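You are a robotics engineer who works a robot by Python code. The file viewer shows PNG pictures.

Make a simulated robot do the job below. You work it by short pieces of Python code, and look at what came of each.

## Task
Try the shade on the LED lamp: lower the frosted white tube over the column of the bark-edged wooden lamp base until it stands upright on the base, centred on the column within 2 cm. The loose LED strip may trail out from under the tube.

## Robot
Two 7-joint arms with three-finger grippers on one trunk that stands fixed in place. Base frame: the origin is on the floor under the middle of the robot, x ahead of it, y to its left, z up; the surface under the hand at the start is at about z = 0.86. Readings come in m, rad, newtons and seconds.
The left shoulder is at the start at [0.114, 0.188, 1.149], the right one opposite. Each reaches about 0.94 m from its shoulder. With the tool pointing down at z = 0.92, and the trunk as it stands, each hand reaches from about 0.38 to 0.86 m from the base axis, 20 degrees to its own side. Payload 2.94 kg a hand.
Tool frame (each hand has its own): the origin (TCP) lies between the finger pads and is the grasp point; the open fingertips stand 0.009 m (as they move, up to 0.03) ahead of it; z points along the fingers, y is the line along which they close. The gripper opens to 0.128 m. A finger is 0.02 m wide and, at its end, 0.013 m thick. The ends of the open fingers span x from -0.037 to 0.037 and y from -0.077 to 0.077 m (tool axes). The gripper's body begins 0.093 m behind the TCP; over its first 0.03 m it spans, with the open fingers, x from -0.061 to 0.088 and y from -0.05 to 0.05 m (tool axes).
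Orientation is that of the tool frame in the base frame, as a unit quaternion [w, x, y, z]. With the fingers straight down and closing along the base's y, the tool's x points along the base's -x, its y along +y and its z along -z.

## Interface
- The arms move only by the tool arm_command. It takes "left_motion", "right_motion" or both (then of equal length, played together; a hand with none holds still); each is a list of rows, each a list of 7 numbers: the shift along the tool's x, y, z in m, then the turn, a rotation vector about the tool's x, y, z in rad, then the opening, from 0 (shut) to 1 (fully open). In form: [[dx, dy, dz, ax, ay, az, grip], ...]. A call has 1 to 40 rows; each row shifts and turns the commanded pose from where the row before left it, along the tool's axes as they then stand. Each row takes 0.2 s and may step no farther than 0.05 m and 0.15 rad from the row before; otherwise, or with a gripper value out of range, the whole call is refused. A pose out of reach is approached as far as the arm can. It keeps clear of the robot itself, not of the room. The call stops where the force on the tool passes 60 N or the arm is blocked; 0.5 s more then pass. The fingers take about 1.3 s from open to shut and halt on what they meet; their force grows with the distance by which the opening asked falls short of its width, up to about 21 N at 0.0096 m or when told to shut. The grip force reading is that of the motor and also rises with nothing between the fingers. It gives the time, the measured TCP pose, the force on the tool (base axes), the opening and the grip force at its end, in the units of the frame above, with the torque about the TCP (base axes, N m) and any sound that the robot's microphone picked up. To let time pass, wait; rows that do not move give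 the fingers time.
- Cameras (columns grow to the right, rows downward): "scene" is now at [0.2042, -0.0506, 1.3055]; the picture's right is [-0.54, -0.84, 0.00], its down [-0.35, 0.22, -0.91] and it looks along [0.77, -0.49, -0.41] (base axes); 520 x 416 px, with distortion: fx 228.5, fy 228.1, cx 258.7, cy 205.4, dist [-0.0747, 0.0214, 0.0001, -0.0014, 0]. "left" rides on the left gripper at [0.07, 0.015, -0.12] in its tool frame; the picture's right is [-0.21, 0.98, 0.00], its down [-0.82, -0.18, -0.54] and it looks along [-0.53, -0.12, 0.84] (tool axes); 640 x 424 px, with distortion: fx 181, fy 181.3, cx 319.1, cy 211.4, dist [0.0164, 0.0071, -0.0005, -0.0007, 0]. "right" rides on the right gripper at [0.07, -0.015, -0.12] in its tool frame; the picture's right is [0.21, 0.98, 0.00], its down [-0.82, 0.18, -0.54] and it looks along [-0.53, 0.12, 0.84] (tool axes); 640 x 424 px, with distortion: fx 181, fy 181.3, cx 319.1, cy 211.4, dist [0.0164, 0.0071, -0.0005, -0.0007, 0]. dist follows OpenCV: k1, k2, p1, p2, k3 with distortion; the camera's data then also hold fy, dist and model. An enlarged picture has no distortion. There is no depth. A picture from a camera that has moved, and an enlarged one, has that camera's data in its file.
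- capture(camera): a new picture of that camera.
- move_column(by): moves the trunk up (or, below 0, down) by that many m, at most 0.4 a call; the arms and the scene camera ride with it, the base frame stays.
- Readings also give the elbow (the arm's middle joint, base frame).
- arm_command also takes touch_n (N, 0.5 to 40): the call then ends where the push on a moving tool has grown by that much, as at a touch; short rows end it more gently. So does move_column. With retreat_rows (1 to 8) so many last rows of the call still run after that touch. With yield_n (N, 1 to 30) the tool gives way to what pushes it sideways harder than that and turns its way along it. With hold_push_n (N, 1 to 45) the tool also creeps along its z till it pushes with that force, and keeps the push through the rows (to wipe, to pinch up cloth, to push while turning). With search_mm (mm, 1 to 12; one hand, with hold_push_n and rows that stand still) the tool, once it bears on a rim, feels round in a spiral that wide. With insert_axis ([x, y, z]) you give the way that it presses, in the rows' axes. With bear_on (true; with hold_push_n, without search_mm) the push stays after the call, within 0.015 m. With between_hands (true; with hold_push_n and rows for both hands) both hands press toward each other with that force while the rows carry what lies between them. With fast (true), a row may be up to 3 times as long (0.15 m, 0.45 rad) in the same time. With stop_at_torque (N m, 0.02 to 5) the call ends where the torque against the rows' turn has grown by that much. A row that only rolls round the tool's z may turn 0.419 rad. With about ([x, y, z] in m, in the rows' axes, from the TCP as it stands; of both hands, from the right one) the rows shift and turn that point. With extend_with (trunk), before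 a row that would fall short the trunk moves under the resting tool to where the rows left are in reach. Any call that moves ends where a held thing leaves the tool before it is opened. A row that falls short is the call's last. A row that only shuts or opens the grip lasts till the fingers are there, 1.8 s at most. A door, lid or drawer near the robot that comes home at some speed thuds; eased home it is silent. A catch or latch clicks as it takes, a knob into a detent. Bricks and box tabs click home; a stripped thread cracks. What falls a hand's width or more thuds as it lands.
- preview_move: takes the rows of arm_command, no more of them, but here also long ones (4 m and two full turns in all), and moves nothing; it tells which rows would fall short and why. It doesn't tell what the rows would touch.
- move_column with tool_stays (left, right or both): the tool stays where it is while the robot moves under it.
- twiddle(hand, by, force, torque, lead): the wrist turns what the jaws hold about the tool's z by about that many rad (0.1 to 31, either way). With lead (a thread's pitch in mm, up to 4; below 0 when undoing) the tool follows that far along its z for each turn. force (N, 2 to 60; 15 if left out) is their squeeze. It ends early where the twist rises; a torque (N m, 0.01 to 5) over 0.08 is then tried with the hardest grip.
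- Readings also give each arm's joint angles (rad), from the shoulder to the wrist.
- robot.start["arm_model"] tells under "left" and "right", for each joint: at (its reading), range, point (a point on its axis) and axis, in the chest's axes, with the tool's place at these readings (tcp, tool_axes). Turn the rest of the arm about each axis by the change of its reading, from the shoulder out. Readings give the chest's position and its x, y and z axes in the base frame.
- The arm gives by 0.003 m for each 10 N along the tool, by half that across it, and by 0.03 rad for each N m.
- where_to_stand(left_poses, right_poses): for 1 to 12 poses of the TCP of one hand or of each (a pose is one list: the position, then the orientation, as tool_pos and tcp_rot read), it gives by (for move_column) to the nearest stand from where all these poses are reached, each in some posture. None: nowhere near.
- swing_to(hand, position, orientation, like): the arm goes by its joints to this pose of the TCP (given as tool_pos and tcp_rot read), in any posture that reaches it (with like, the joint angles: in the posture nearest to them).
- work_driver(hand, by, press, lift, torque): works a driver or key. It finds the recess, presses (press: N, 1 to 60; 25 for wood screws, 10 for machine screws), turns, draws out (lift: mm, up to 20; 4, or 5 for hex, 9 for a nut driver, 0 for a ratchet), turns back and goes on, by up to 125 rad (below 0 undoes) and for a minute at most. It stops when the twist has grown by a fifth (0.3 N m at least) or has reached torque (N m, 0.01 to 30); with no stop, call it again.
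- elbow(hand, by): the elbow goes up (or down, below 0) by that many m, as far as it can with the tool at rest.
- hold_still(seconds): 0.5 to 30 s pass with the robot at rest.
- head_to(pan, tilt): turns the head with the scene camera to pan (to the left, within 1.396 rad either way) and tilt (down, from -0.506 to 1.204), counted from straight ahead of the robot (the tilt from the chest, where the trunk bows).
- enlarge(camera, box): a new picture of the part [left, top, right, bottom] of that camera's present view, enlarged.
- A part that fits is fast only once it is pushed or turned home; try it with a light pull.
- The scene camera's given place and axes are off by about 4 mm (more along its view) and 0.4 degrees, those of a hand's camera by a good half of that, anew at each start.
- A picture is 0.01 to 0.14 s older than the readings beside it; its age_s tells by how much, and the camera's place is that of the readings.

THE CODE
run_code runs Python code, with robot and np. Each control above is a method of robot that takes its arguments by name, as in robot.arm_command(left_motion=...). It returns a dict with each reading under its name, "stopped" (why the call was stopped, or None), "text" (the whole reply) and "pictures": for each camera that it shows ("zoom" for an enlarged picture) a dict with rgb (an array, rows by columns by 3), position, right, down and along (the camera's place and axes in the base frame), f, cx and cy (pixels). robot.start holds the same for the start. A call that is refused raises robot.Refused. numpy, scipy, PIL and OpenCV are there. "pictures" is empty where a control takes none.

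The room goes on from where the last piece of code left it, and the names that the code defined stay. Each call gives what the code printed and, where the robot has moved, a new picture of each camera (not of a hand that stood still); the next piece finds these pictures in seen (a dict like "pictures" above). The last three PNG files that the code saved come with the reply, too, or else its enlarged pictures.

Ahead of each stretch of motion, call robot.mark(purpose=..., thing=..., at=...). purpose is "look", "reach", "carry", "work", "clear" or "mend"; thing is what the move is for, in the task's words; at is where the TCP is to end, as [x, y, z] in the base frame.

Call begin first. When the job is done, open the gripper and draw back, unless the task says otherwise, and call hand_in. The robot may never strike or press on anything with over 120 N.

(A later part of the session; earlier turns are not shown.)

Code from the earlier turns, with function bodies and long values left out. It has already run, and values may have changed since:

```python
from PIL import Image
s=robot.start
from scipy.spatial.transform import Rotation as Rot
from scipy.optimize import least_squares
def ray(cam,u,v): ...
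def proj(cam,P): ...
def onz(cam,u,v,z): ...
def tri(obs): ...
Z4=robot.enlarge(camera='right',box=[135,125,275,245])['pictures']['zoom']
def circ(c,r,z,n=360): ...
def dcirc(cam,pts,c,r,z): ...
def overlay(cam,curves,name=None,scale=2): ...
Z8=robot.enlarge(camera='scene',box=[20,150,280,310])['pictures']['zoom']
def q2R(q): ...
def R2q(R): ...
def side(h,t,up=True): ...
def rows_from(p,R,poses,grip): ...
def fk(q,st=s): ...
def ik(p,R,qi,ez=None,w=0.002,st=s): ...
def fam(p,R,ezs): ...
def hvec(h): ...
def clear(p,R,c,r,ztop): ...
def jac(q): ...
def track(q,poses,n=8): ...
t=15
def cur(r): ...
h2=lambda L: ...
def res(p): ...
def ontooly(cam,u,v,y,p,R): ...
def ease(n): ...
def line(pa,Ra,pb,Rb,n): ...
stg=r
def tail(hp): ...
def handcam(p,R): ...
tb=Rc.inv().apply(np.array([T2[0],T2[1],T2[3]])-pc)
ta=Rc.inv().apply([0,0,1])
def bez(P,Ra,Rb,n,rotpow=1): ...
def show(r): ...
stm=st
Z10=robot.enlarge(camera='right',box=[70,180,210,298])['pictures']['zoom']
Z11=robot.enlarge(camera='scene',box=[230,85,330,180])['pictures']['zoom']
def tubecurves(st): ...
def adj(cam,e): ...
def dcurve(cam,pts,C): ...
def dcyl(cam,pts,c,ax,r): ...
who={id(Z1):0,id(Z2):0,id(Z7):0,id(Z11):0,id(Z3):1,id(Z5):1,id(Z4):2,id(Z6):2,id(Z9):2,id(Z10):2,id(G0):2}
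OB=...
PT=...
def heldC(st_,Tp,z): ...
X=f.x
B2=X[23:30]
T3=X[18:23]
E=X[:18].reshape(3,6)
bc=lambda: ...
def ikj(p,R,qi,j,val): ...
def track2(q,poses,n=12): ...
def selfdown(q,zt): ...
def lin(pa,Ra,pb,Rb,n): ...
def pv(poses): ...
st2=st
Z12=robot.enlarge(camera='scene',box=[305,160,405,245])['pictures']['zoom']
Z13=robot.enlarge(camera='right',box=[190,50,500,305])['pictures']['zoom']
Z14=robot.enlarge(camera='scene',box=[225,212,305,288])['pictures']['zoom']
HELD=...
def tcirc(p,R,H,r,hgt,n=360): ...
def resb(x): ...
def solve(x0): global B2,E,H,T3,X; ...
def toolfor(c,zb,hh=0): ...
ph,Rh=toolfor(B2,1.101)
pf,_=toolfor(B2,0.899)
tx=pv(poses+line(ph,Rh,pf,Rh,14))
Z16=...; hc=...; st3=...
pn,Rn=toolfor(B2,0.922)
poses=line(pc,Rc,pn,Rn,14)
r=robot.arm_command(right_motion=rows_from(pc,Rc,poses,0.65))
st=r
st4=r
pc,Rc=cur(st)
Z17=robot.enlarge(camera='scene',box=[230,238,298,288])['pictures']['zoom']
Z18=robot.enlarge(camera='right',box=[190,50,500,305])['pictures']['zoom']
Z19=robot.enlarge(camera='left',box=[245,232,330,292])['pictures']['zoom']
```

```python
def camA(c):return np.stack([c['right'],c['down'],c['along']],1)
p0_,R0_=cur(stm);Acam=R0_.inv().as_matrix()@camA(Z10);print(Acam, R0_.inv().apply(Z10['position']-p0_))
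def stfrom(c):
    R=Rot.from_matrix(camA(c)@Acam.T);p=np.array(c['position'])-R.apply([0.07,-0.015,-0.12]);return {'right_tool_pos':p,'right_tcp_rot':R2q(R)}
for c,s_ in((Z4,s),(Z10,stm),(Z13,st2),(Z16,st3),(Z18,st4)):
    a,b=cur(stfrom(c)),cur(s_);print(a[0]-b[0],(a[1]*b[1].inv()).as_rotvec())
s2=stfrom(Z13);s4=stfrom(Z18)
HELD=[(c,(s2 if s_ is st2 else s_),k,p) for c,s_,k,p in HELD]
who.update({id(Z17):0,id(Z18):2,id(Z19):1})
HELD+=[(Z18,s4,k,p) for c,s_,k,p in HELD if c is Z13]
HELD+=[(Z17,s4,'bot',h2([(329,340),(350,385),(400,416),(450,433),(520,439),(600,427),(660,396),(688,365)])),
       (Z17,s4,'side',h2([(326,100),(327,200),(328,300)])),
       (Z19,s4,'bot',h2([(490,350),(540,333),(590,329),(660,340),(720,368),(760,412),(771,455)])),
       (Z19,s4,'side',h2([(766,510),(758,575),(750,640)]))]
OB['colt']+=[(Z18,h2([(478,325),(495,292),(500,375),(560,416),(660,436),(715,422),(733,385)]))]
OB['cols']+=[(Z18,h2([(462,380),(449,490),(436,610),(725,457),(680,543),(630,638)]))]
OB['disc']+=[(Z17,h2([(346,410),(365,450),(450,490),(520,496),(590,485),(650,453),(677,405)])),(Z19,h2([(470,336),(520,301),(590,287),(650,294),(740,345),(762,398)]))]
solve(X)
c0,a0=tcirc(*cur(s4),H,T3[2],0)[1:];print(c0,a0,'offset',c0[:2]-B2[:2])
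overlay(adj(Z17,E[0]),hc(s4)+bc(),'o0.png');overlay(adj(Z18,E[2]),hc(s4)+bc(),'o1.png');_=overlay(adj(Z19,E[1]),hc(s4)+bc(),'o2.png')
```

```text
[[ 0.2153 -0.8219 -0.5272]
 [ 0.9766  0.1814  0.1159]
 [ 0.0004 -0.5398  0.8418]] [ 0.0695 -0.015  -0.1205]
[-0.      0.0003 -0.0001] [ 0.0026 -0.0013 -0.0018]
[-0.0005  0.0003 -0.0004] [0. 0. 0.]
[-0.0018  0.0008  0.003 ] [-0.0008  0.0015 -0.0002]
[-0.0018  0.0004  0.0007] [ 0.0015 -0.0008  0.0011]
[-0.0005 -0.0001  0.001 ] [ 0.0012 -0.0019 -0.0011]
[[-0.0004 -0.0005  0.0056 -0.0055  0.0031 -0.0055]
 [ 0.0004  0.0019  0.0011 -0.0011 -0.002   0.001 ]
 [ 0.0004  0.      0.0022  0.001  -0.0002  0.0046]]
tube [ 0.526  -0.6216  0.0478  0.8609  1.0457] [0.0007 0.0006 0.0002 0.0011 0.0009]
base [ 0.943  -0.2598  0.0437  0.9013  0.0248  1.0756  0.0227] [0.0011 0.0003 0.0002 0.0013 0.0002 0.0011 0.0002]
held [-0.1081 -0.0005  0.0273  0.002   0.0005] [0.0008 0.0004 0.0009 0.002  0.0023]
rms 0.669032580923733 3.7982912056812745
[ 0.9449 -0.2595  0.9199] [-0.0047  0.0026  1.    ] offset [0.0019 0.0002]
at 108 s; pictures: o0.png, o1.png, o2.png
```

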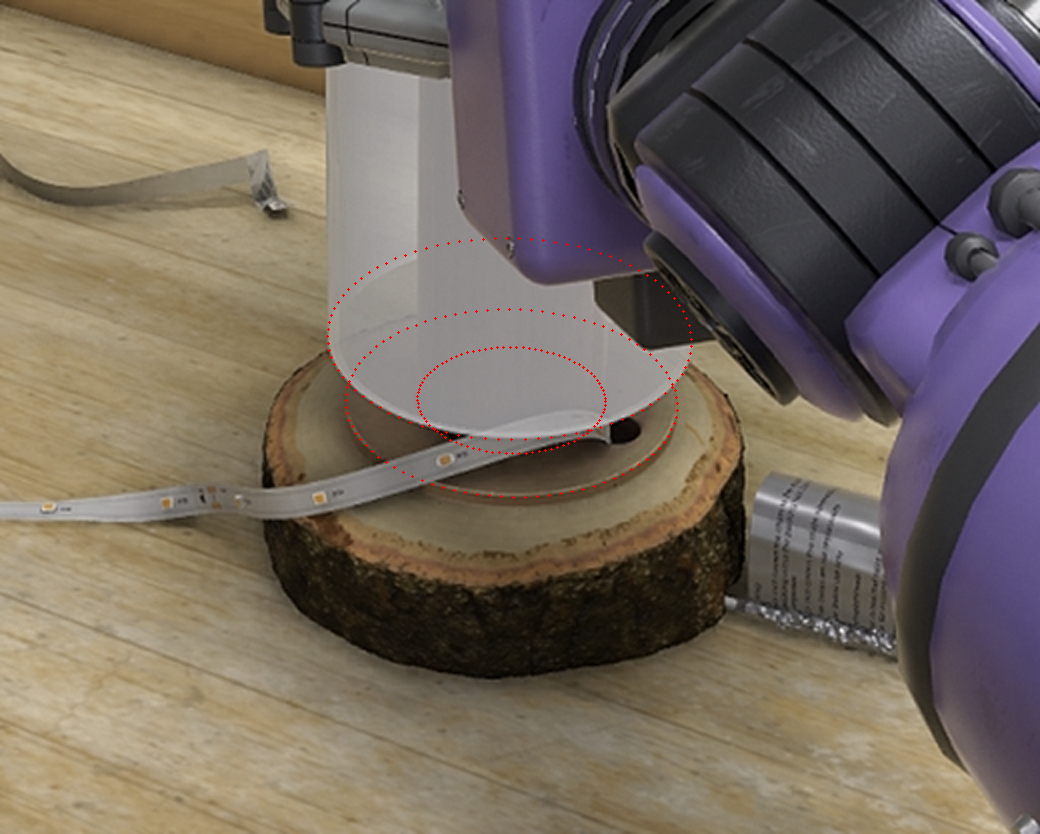

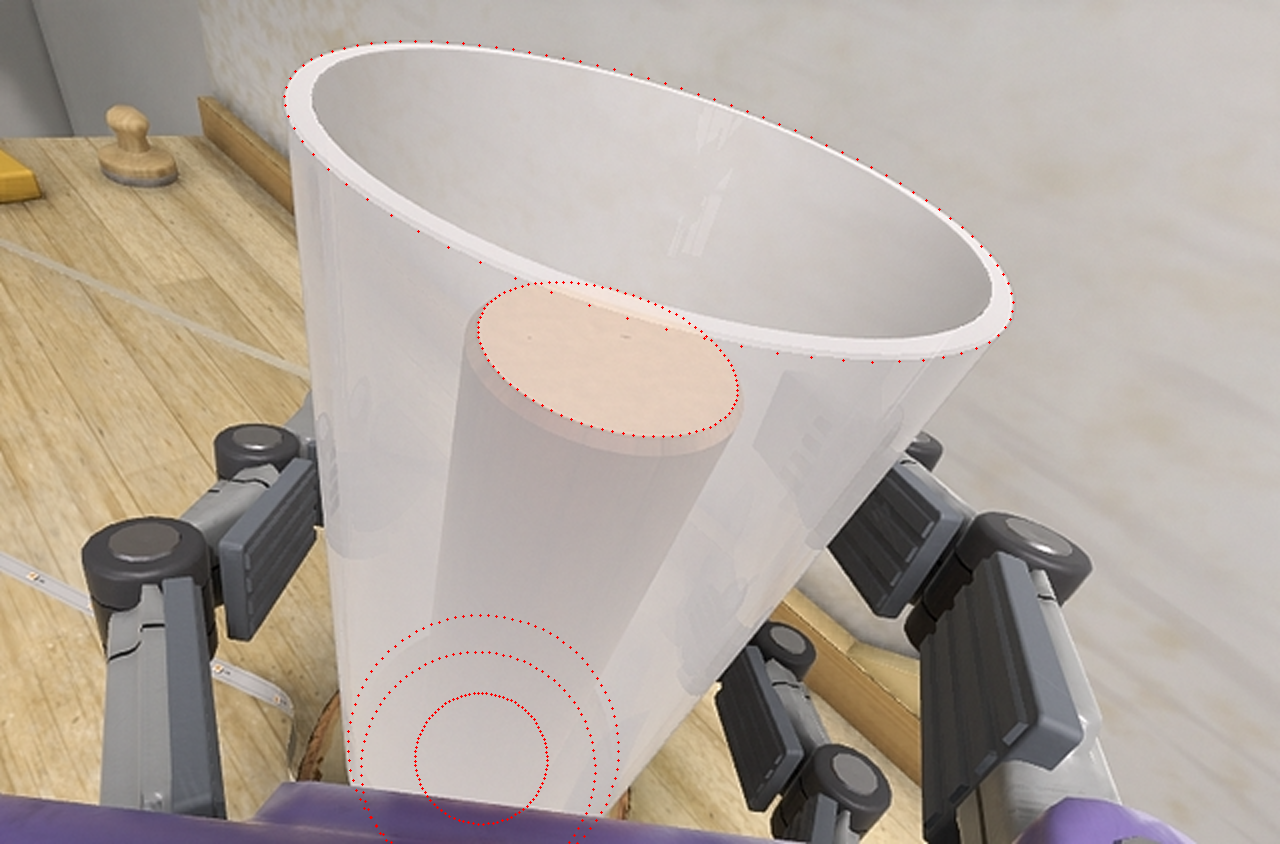

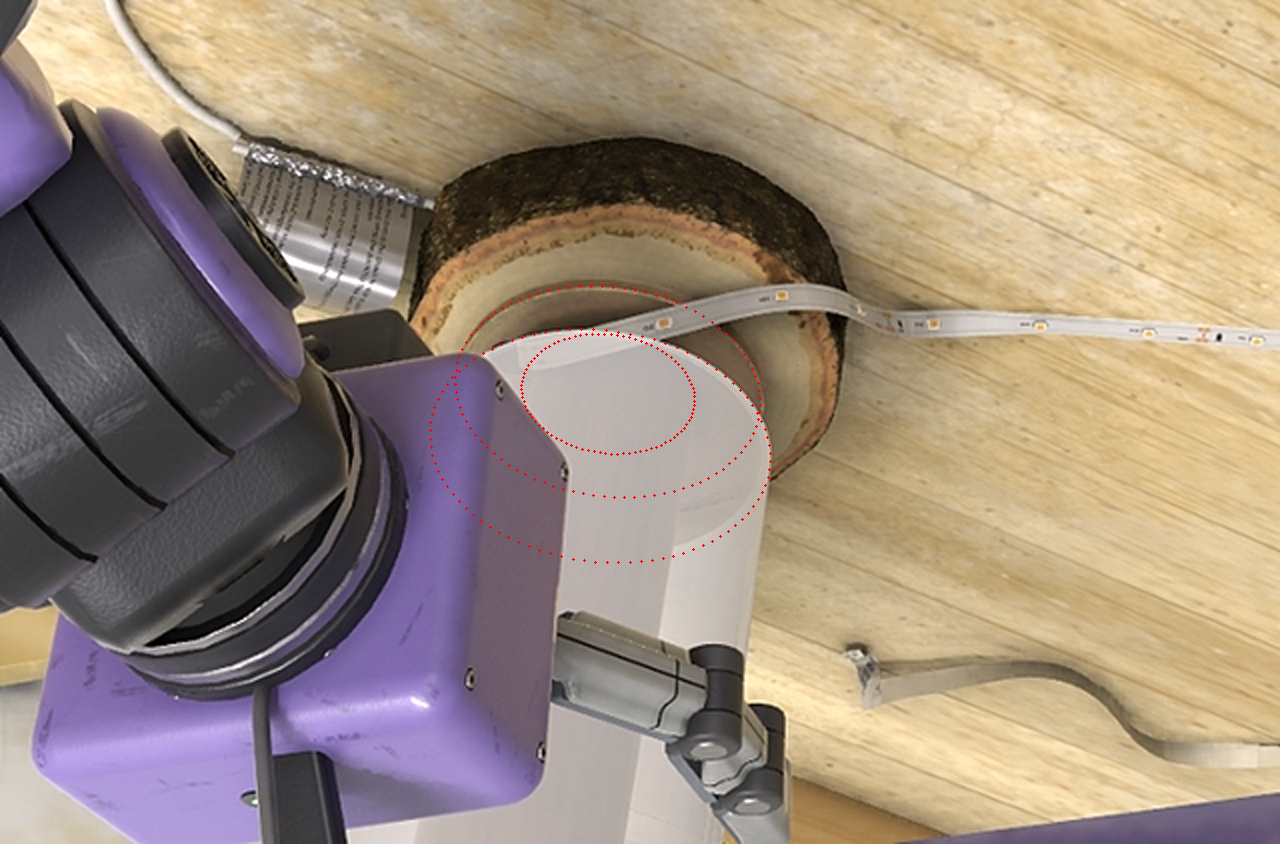

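```python
pc,Rc=cur(s4)
poses=[toolfor(B2,z) for z in (0.916,0.912,0.909,0.906,0.904,0.9025,0.901,0.8995,0.898,0.8965,0.895)]
r=robot.arm_command(right_motion=rows_from(pc,Rc,poses,0.65),touch_n=4);show(r);st=r;st5=r
Z20=robot.enlarge(camera='scene',box=[230,238,298,288])['pictures']['zoom']
Z21=robot.enlarge(camera='right',box=[190,50,500,305])['pictures']['zoom']
Z22=robot.enlarge(camera='left',box=[245,232,330,292])['pictures']['zoom']
s5=stfrom(Z21);print(tcirc(*cur(s5),H,T3[2],0)[1:])
overlay(adj(Z20,E[0]),hc(s5),'o0.png');overlay(adj(Z21,E[2]),hc(s5)+bc(),'o1.png');_=overlay(adj(Z22,E[1]),[],'o2.png')
```

```text
{'stopped': "stopped in row 10 (right hand): the force on the tool changed by as much as was asked; the commanded pose now lies on the row's line, as far along as the tool got", 'clock': 114.0, 'right_tool_pos': [0.9449, -0.2614, 1.0118], 'right_tcp_rot': [0.0, 0.792, 0.002, 0.61], 'right_ft_force': [0.4, 0.2, -0.5], 'right_moment': [0.04, -0.05, 0.03], 'right_width': 0.0946, 'right_finger_force': 20.7, 'right_joint angles': [1.286, 0.644, -0.363, 0.96, 0.195, -0.44, -2.55], 'right_elbow': [0.3865, -0.3203, 1.0583], "right joints allow a turn about the tool's z of": [3.665, -1.396]} []
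(array([ 0.9434, -0.2612,  0.9016]), array([-0.0021, -0.0042,  1.    ]))
at 114 s; pictures: scene, right, o0.png, o1.png, o2.png
```

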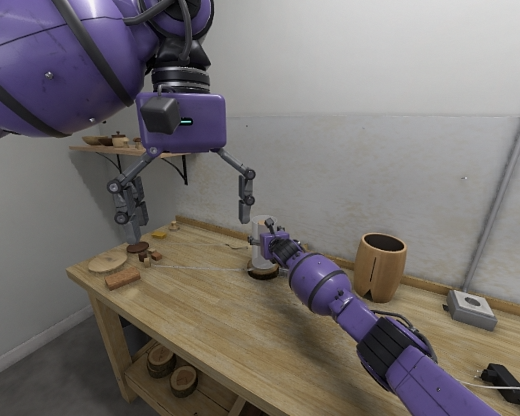

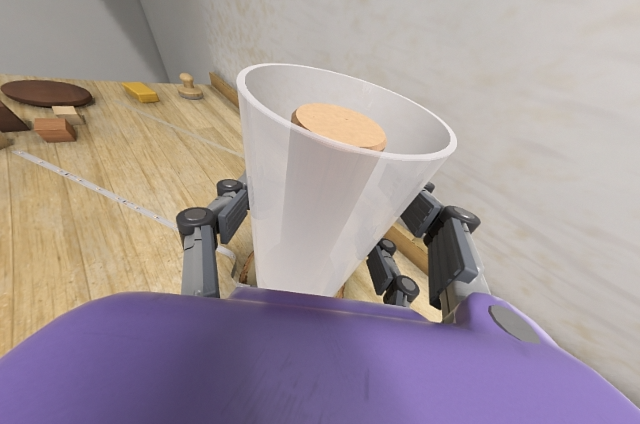

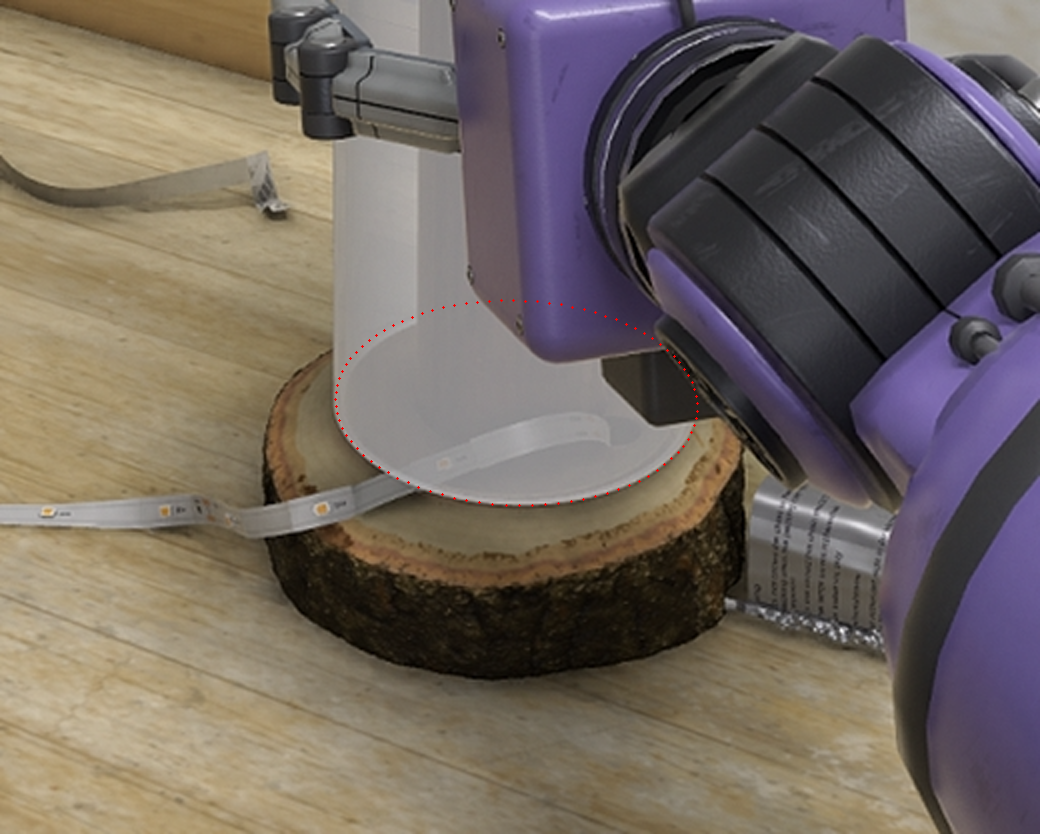

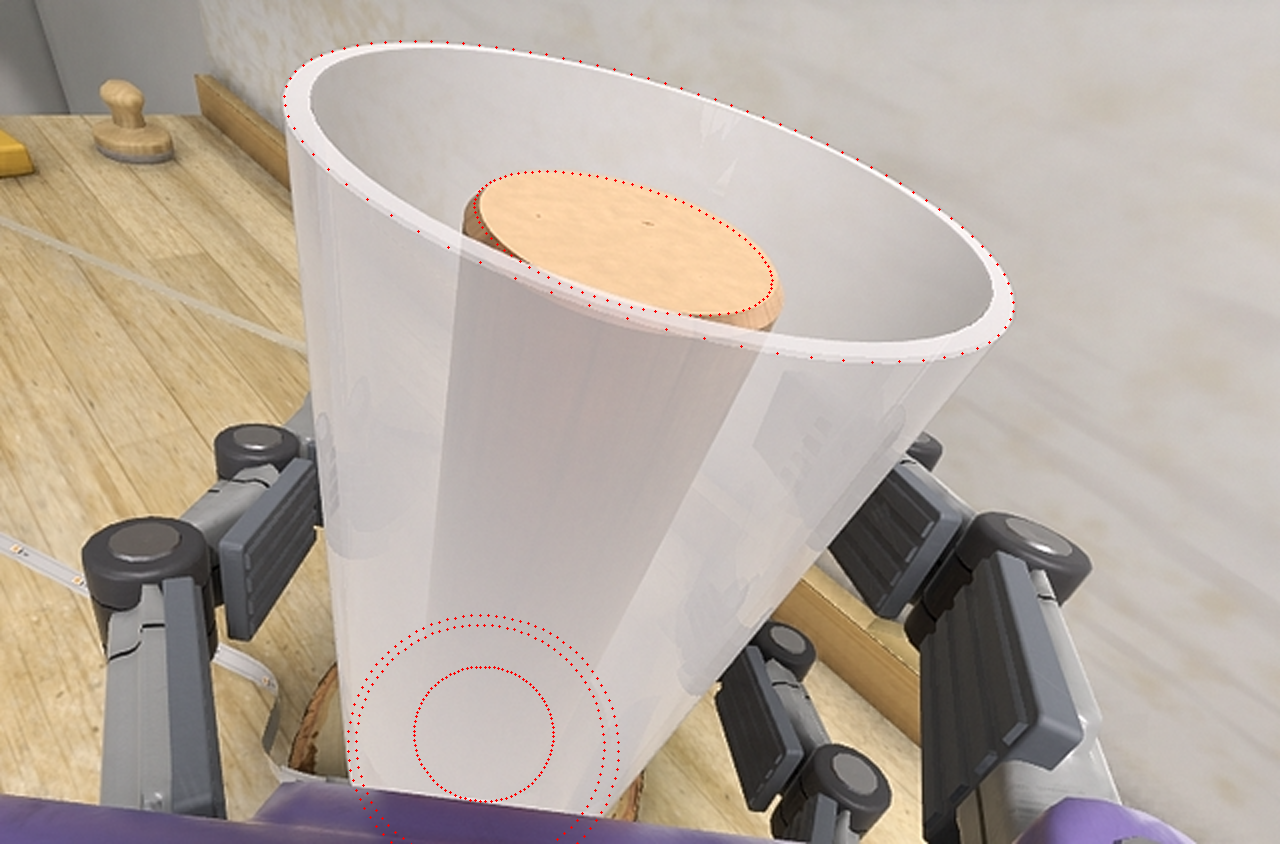

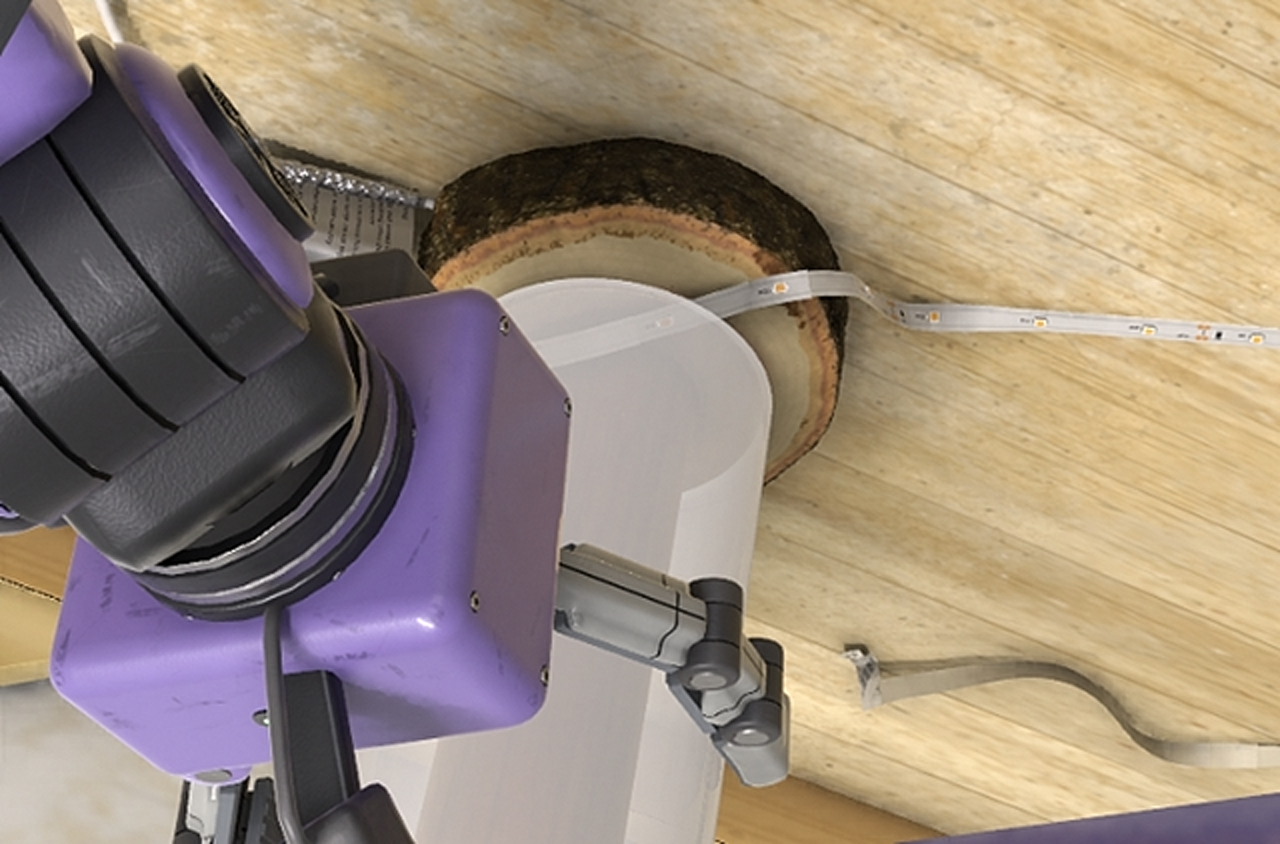

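```python
F=[];Mo=[]
for i in range(6):
    r=robot.hold_still(seconds=0.5);F.append(r.get('right_mean force',r['right_ft_force']));Mo.append(r['right_moment'])
print(np.mean(F,0),np.std(F,0),np.mean(Mo,0),np.std(Mo,0));show(r)
for nm,z in(('o0.png',Z20),('o1.png',Z22)):
    im=z['rgb'].astype(float);im=np.clip((im-np.median(im[180:230,230:300]))*5+128,0,255).astype(np.uint8)
    Image.fromarray(im[120:290,140:420]).resize((1120,680),Image.BICUBIC).save(nm)
```

```text
[-0.09    0.2533 -0.26  ] [0.1374 0.0932 0.3201] [ 0.0417 -0.03    0.005 ] [0.0121 0.0153 0.0126]
{'stopped': None, 'clock': 120.7, 'right_tool_pos': [0.945, -0.2614, 1.0118], 'right_tcp_rot': [0.0, 0.793, 0.003, 0.609], 'right_ft_force': [0.6, 0.8, -0.1], 'right_mean force': [0.2, 0.13, 0.09], 'right_moment': [0.06, -0.05, 0.02], 'right_width': 0.0946, 'right_finger_force': 20.7, 'right_joint angles': [1.286, 0.644, -0.363, 0.96, 0.194, -0.442, -2.55], 'right_elbow': [0.3843, -0.3201, 1.0598]} []
at 121 s; pictures: scene, o0.png, o1.png
```

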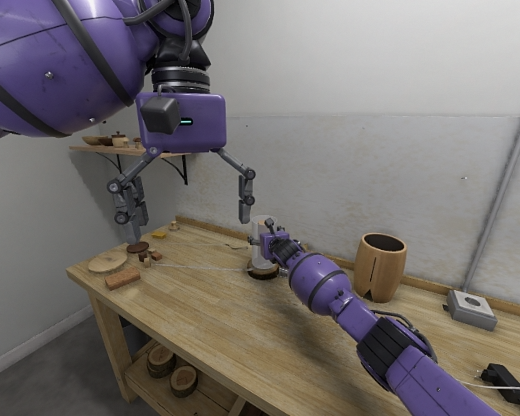

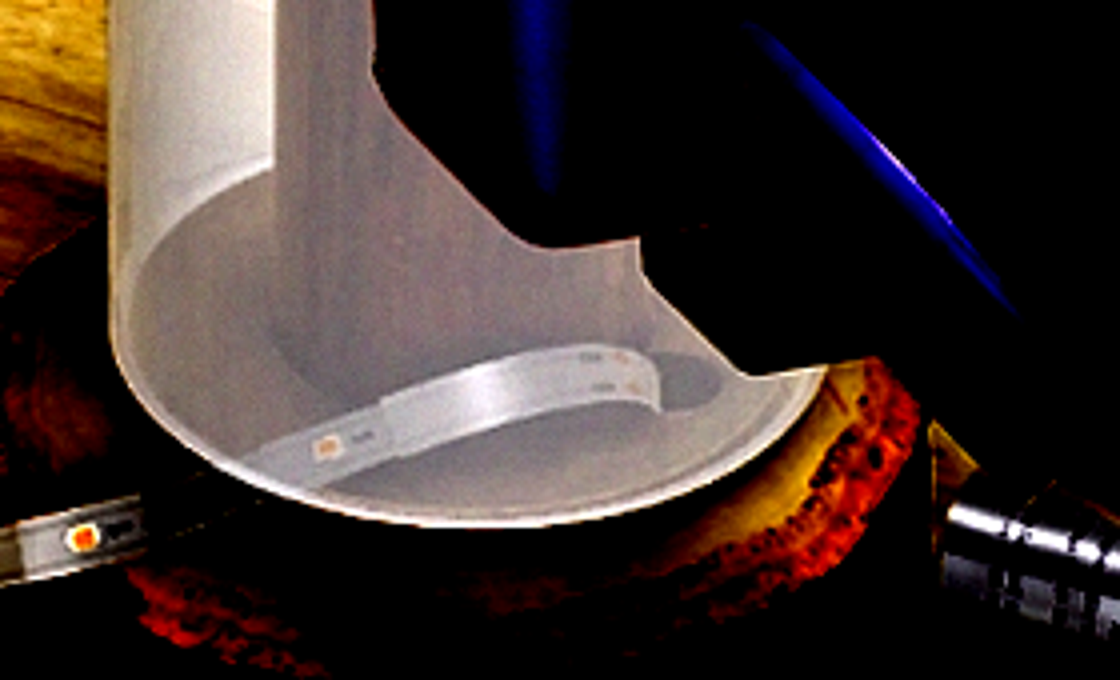

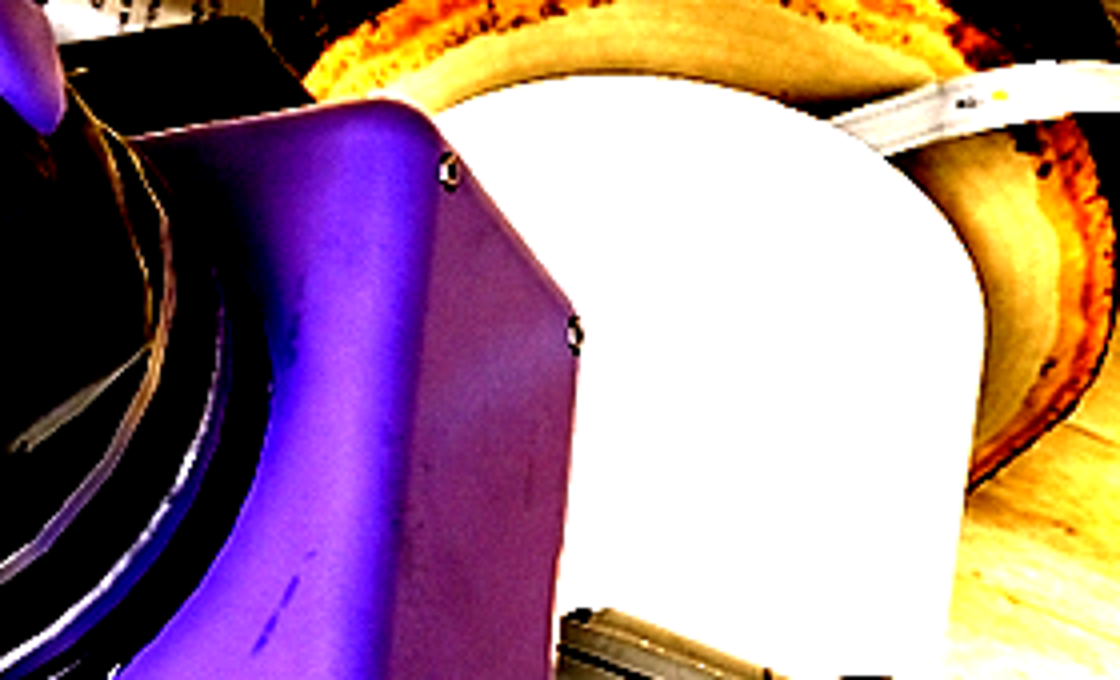

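```python
pc,Rc=cur(r)
poses=[(pc+d,Rc) for d in ([0.0001,0.0008,0],[0.0002,0.0015,-0.0003],[0.0002,0.0015,-0.001],[0.0002,0.0015,-0.0018],[0.0002,0.0015,-0.0026],[0.0002,0.0015,-0.0034],[0.0002,0.0015,-0.004])]
r=robot.arm_command(right_motion=rows_from(pc,Rc,poses,0.65),touch_n=5);show(r);st=r
Z23=robot.enlarge(camera='scene',box=[230,238,298,288])['pictures']['zoom']
Z24=robot.enlarge(camera='right',box=[190,50,500,305])['pictures']['zoom']
s6=stfrom(Z24);print(tcirc(*cur(s6),H,T3[2],0)[1:])
overlay(adj(Z23,E[0]),hc(s6),'o0.png');_=overlay(adj(Z24,E[2]),hc(s6)+bc(),'o1.png')
```

```text
{'stopped': None, 'clock': 125.6, 'right_tool_pos': [0.9447, -0.2586, 1.0084], 'right_tcp_rot': [0.001, 0.792, 0.003, 0.611], 'right_ft_force': [-0.3, -2.1, 2.7], 'right_moment': [-0.02, -0.1, 0.07], 'right_width': 0.0946, 'right_finger_force': 20.7, 'right_joint angles': [1.283, 0.634, -0.358, 0.953, 0.175, -0.433, -2.541], 'right_elbow': [0.3844, -0.3199, 1.0558], "right joints allow a turn about the tool's z of": [3.665, -1.571]} []
(array([ 0.9441, -0.2592,  0.8962]), array([-0.0018, -0.0003,  1.    ]))
at 126 s; pictures: scene, right, o0.png, o1.png
```

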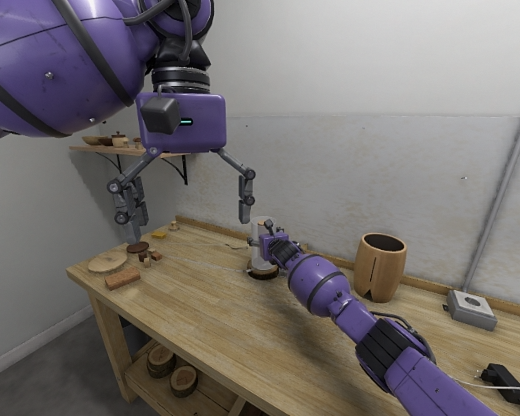

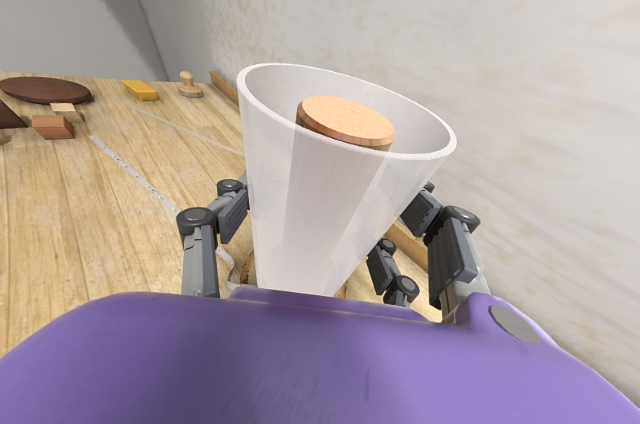

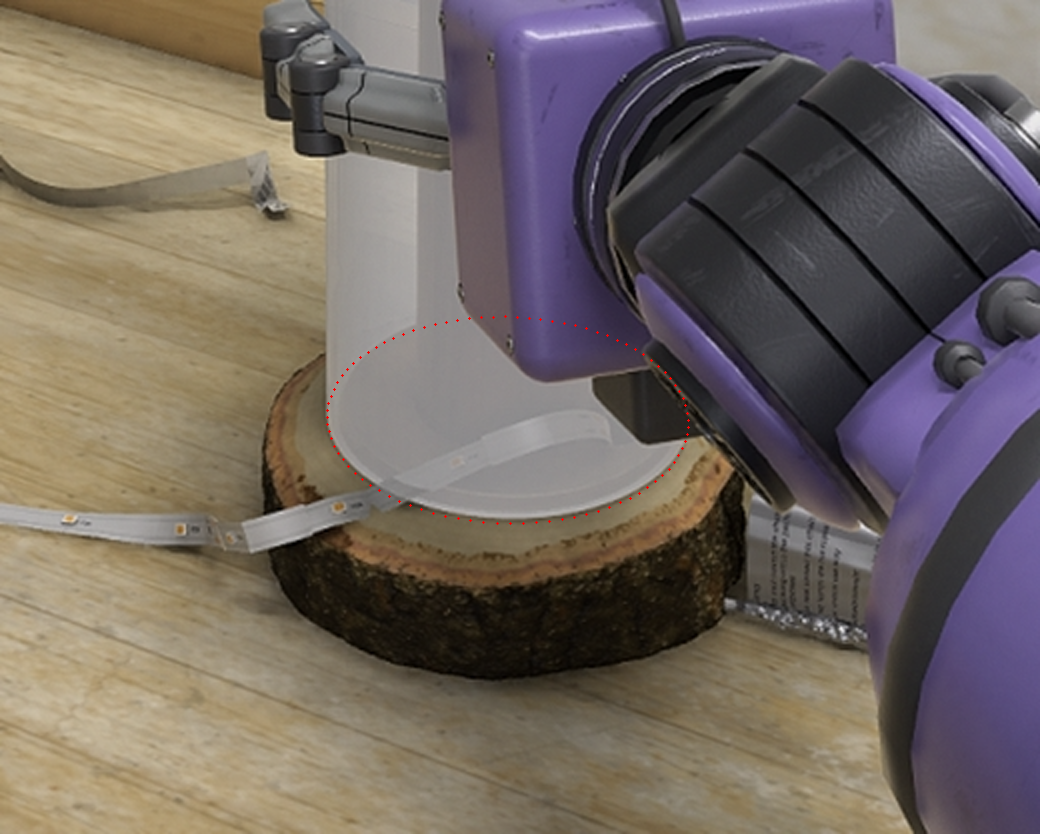

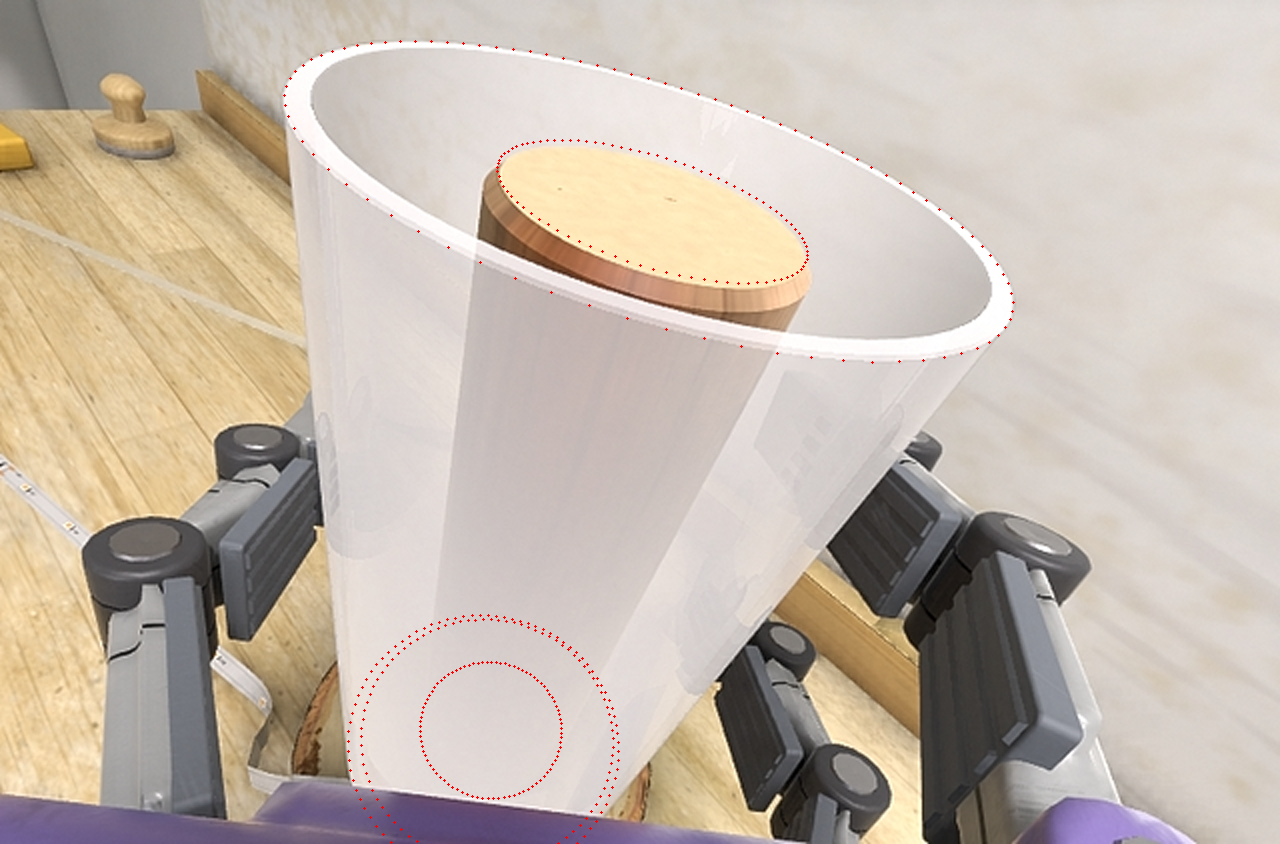

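```python
print('strip end now',onz(adj(seen['right'],E[2]),90,136,0.861),'at start',onz(adj(Z8,E[0]),82,241,0.861))
pc,Rc=cur(st)
pe=pc+[-0.15,0,0.06]
poses=[(pc,Rc),(pc,Rc)]+line(pc,Rc,pe,Rc,9)
rows=rows_from(pc,Rc,poses,[0.82]+[1]*10)
for a in rows[:2]:a[:6]=[0]*6
tx=robot.preview_move(right_motion=rows)['text'];print(tx)
if 'every row' in tx:
    robot.mark(purpose='clear',thing='frosted white tube',at=[float(a) for a in pe])
    r=robot.arm_command(right_motion=rows);print(r['text']);st=r
    Z25=robot.enlarge(camera='scene',box=[215,205,315,290])['pictures']['zoom']
    Z26=robot.enlarge(camera='right',box=[215,100,405,265])['pictures']['zoom']
```

```text
strip end now [1.1548 0.1398 0.861 ] at start [1.092  0.1843 0.861 ]
every row is in reach
clock: 132.8
left_tool_pos: [0.4883, -0.0191, 1.2969]
left_tcp_rot: [-0.001, 0.0, 1.0, 0.0]
left_ft_force: [0.4, -0.1, 0.1]
left_moment: [0.0, -0.02, 0.0]
left_width: 0.1282
left_finger_force: 0.2
left_joint angles: [2.246, 0.817, -0.946, 1.62, -1.189, 2.016, -1.689]
left_elbow: [0.4254, 0.2742, 1.3791]
right_tool_pos: [0.7949, -0.2573, 1.0674]
right_tcp_rot: [0.0, 0.793, 0.002, 0.609]
right_ft_force: [-0.4, -0.1, 0.5]
right_moment: [0.0, 0.0, 0.04]
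right_width: 0.1278
right_finger_force: 0.0
right_joint angles: [0.934, 0.813, -0.22, 1.754, 0.173, -0.876, -2.435]
right_elbow: [0.2868, -0.4098, 1.013]
right joints allow a turn about the tool's z of: [4.014, -1.571]
trunk travel left (down, up): [-0.444, 0.104]
chest position: [0.0445, -0.0001, 1.2362]
chest axes: [[0.9061, 0.0, -0.4231], [0.0, 1.0, 0.0], [0.4231, 0.0, 0.9061]]
head pan, tilt: [-0.271, 0.332]
at 133 s; pictures: scene, right, 261_zoom.png, 262_zoom.png
```

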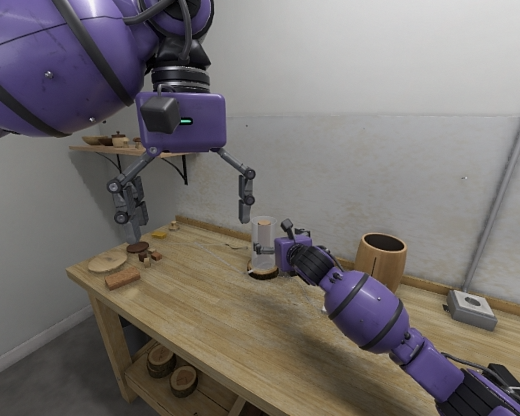

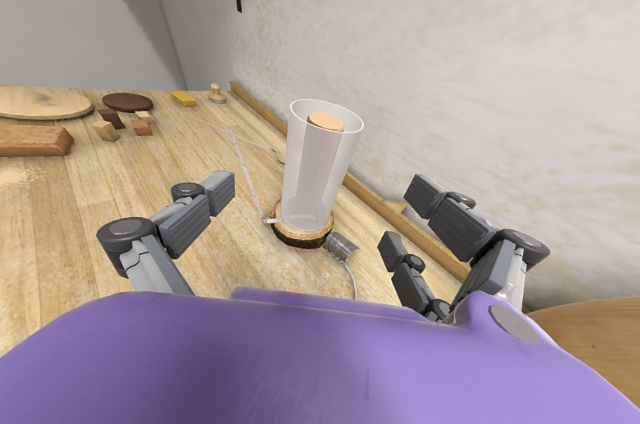

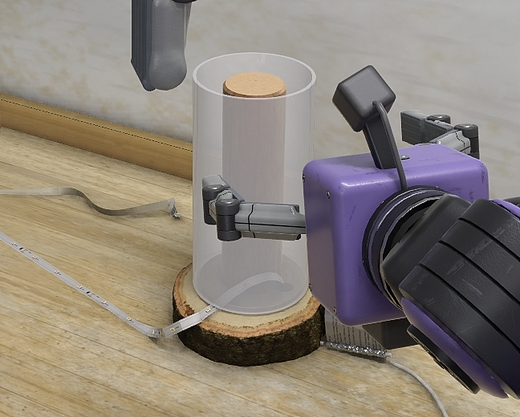

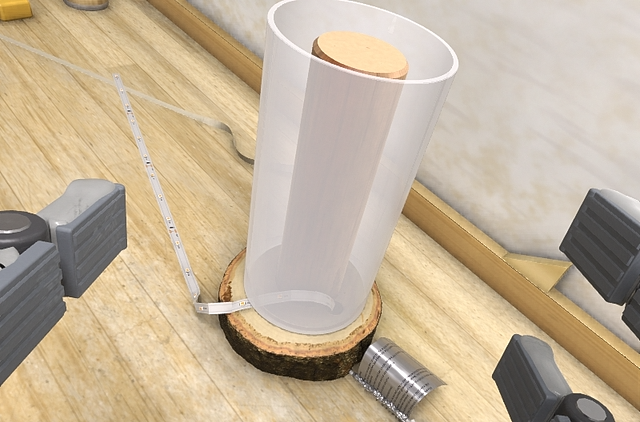

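```python
ims=[]
for i in range(4):
    z=robot.enlarge(camera='right',box=[150,75,440,267])['pictures']['zoom'];ims.append(z)
    if i<3:r=robot.hold_still(seconds=3)
print(r['text'][-300:])
Image.fromarray(np.vstack([np.hstack([ims[0]['rgb'],ims[1]['rgb']]),np.hstack([ims[2]['rgb'],ims[3]['rgb']])])).save('o0.png')
```

```text
joint angles: [0.934, 0.813, -0.22, 1.754, 0.171, -0.876, -2.435]
right_elbow: [0.2868, -0.4098, 1.013]
trunk travel left (down, up): [-0.444, 0.104]
chest position: [0.0445, -0.0001, 1.2362]
chest axes: [[0.9061, 0.0, -0.4231], [0.0, 1.0, 0.0], [0.4231, 0.0, 0.9061]]
head pan, tilt: [-0.271, 0.332]
at 145 s; pictures: scene, o0.png
```

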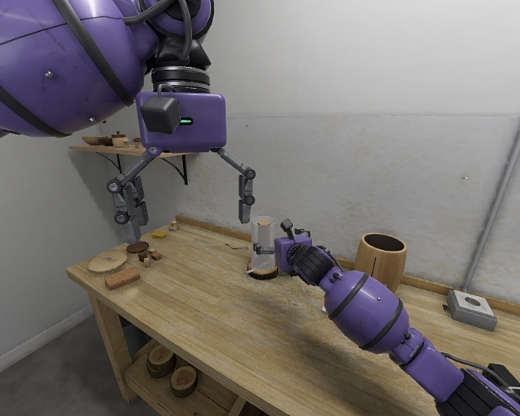

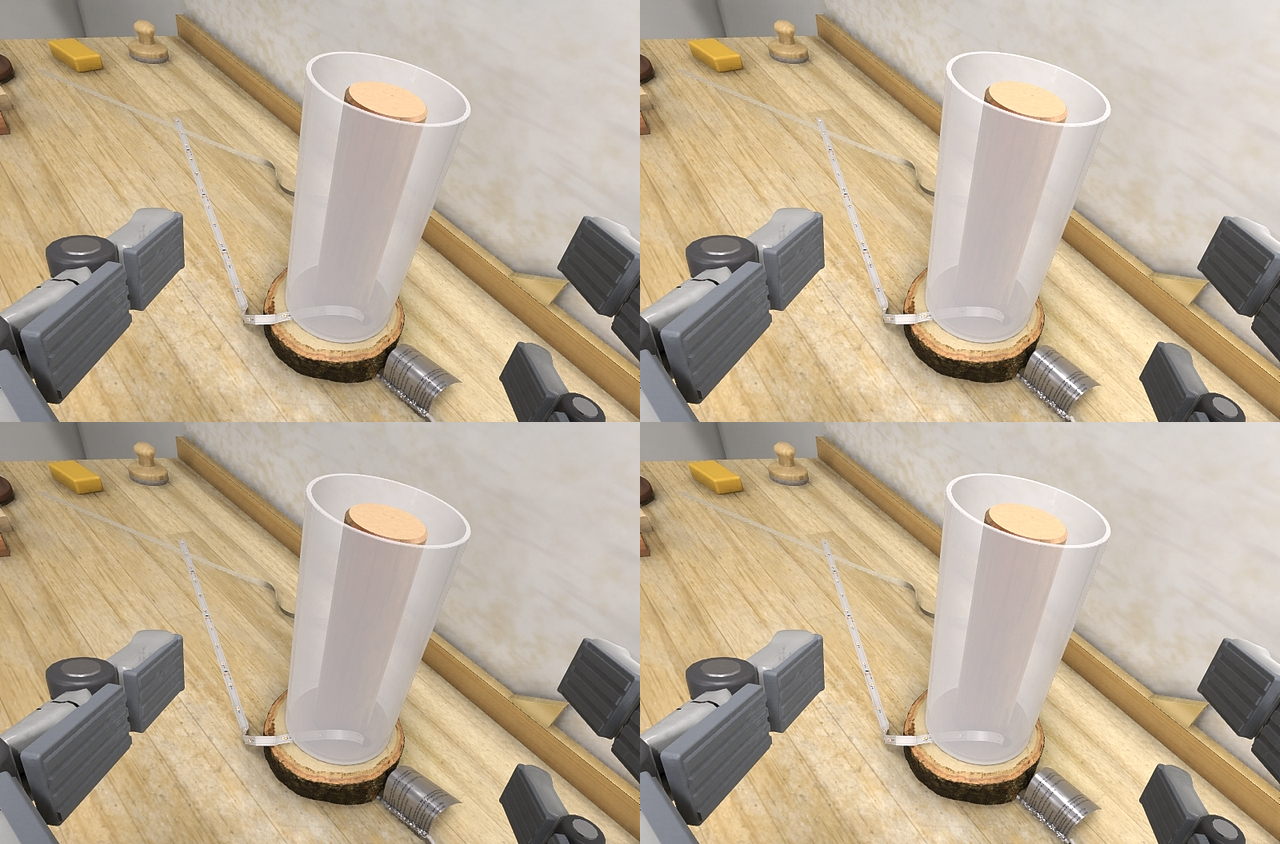

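```python
zl=ims[3]
ob=[(adj(Z25,E[0]),1,[(193,74),(316,75),(254,52),(254,98)]),(adj(Z25,E[0]),0,[(193,283),(251,316),(290,306)]),
    (adj(zl,E[2]),1,[(307,72),(345,52),(470,109),(430,127)]),(adj(Z26,E[2]),1,[(267,15),(459,62),(415,85)]),(adj(Z26,E[2]),0,[(244,287),(315,334),(355,318),(270,321)])]
L=T3[4]-T3[3]
def fc(p,k):
    a=np.array([p[3],p[4],1]);a/=np.linalg.norm(a);R=Rot.from_rotvec(np.cross([0,0,1],a));return p[:3]+R.apply(circ([0,0],T3[2],k*L))
f=least_squares(lambda p:sum([dcurve(c,pts,fc(p,k)) for c,k,pts in ob],[]),[B2[0],B2[1],0.898,0,0]);print(f.x,f.fun)
print('offset mm',1000*(f.x[:2]-B2[:2]),'lean deg',np.degrees(np.hypot(*f.x[3:])))
print('strip end',onz(adj(zl,E[2]),185,119,0.861))
_=overlay(adj(zl,E[2]),[fc(f.x,0),fc(f.x,1)]+bc(),'o0.png')
Image.fromarray(robot.capture(camera='left')['pictures']['left']['rgb']).save('o1.png')
```

```text
[ 0.9432 -0.2581  0.8973  0.0037 -0.0083] [ 0.3196 -0.5735 -1.0776  3.0195  1.0426 -0.3325  1.0526 -0.044   1.2336  0.9913 -0.3459 -0.9451 -0.3592 -1.1579 -0.2467 -0.3899  0.5363  0.2469]
offset mm [0.2075 1.6301] lean deg 0.5191548787791488
strip end [ 1.2651 -0.0041  0.861 ]
at 149 s; pictures: o0.png, o1.png
```

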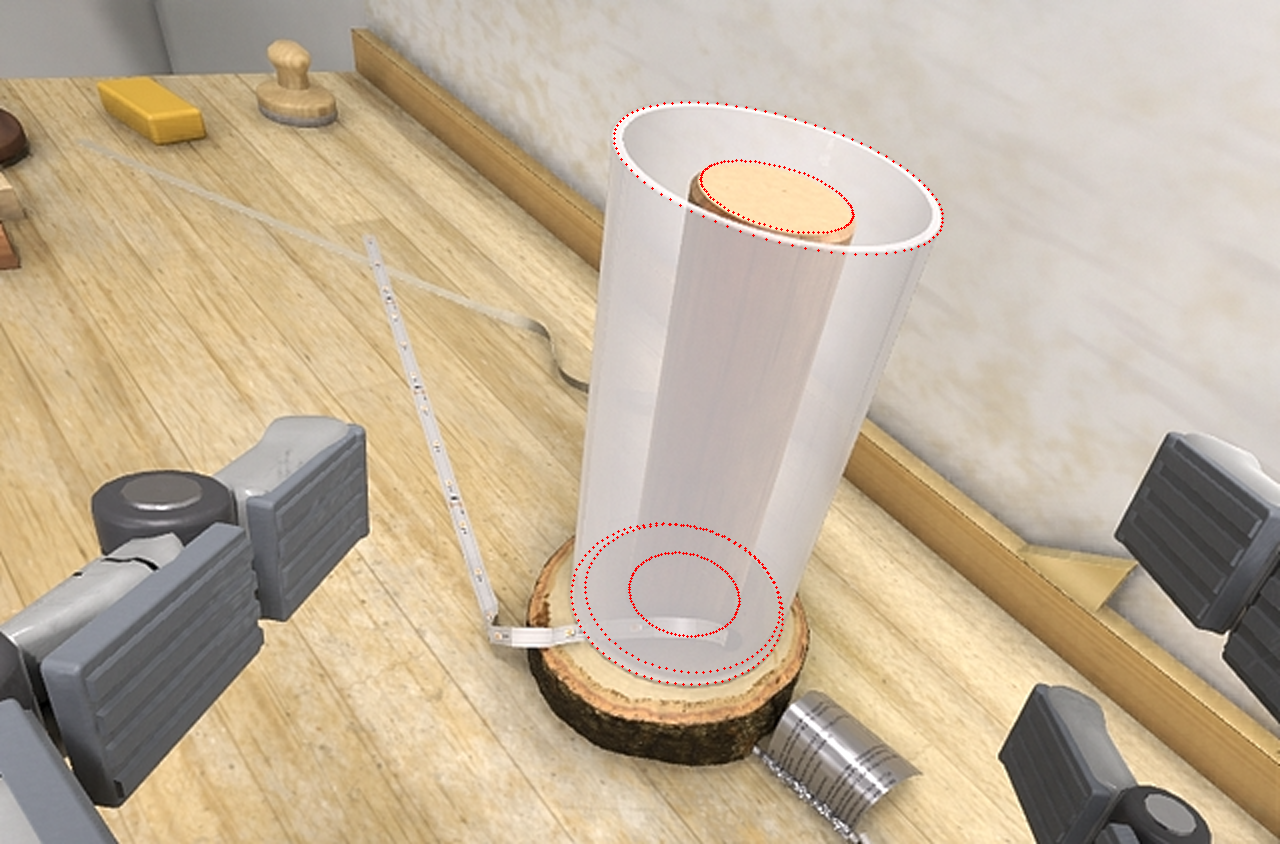

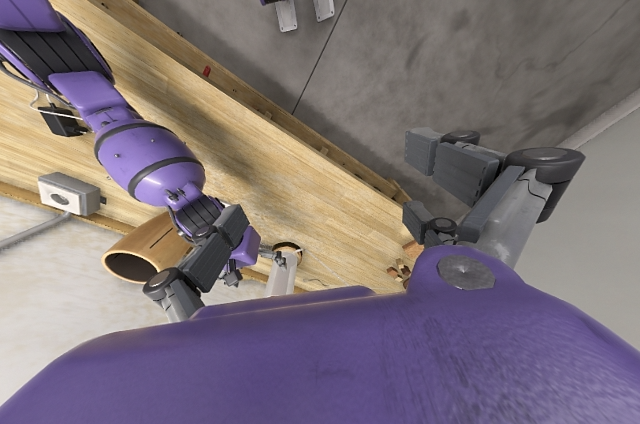

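Request:
hand_in()

```text
Handed in.
```

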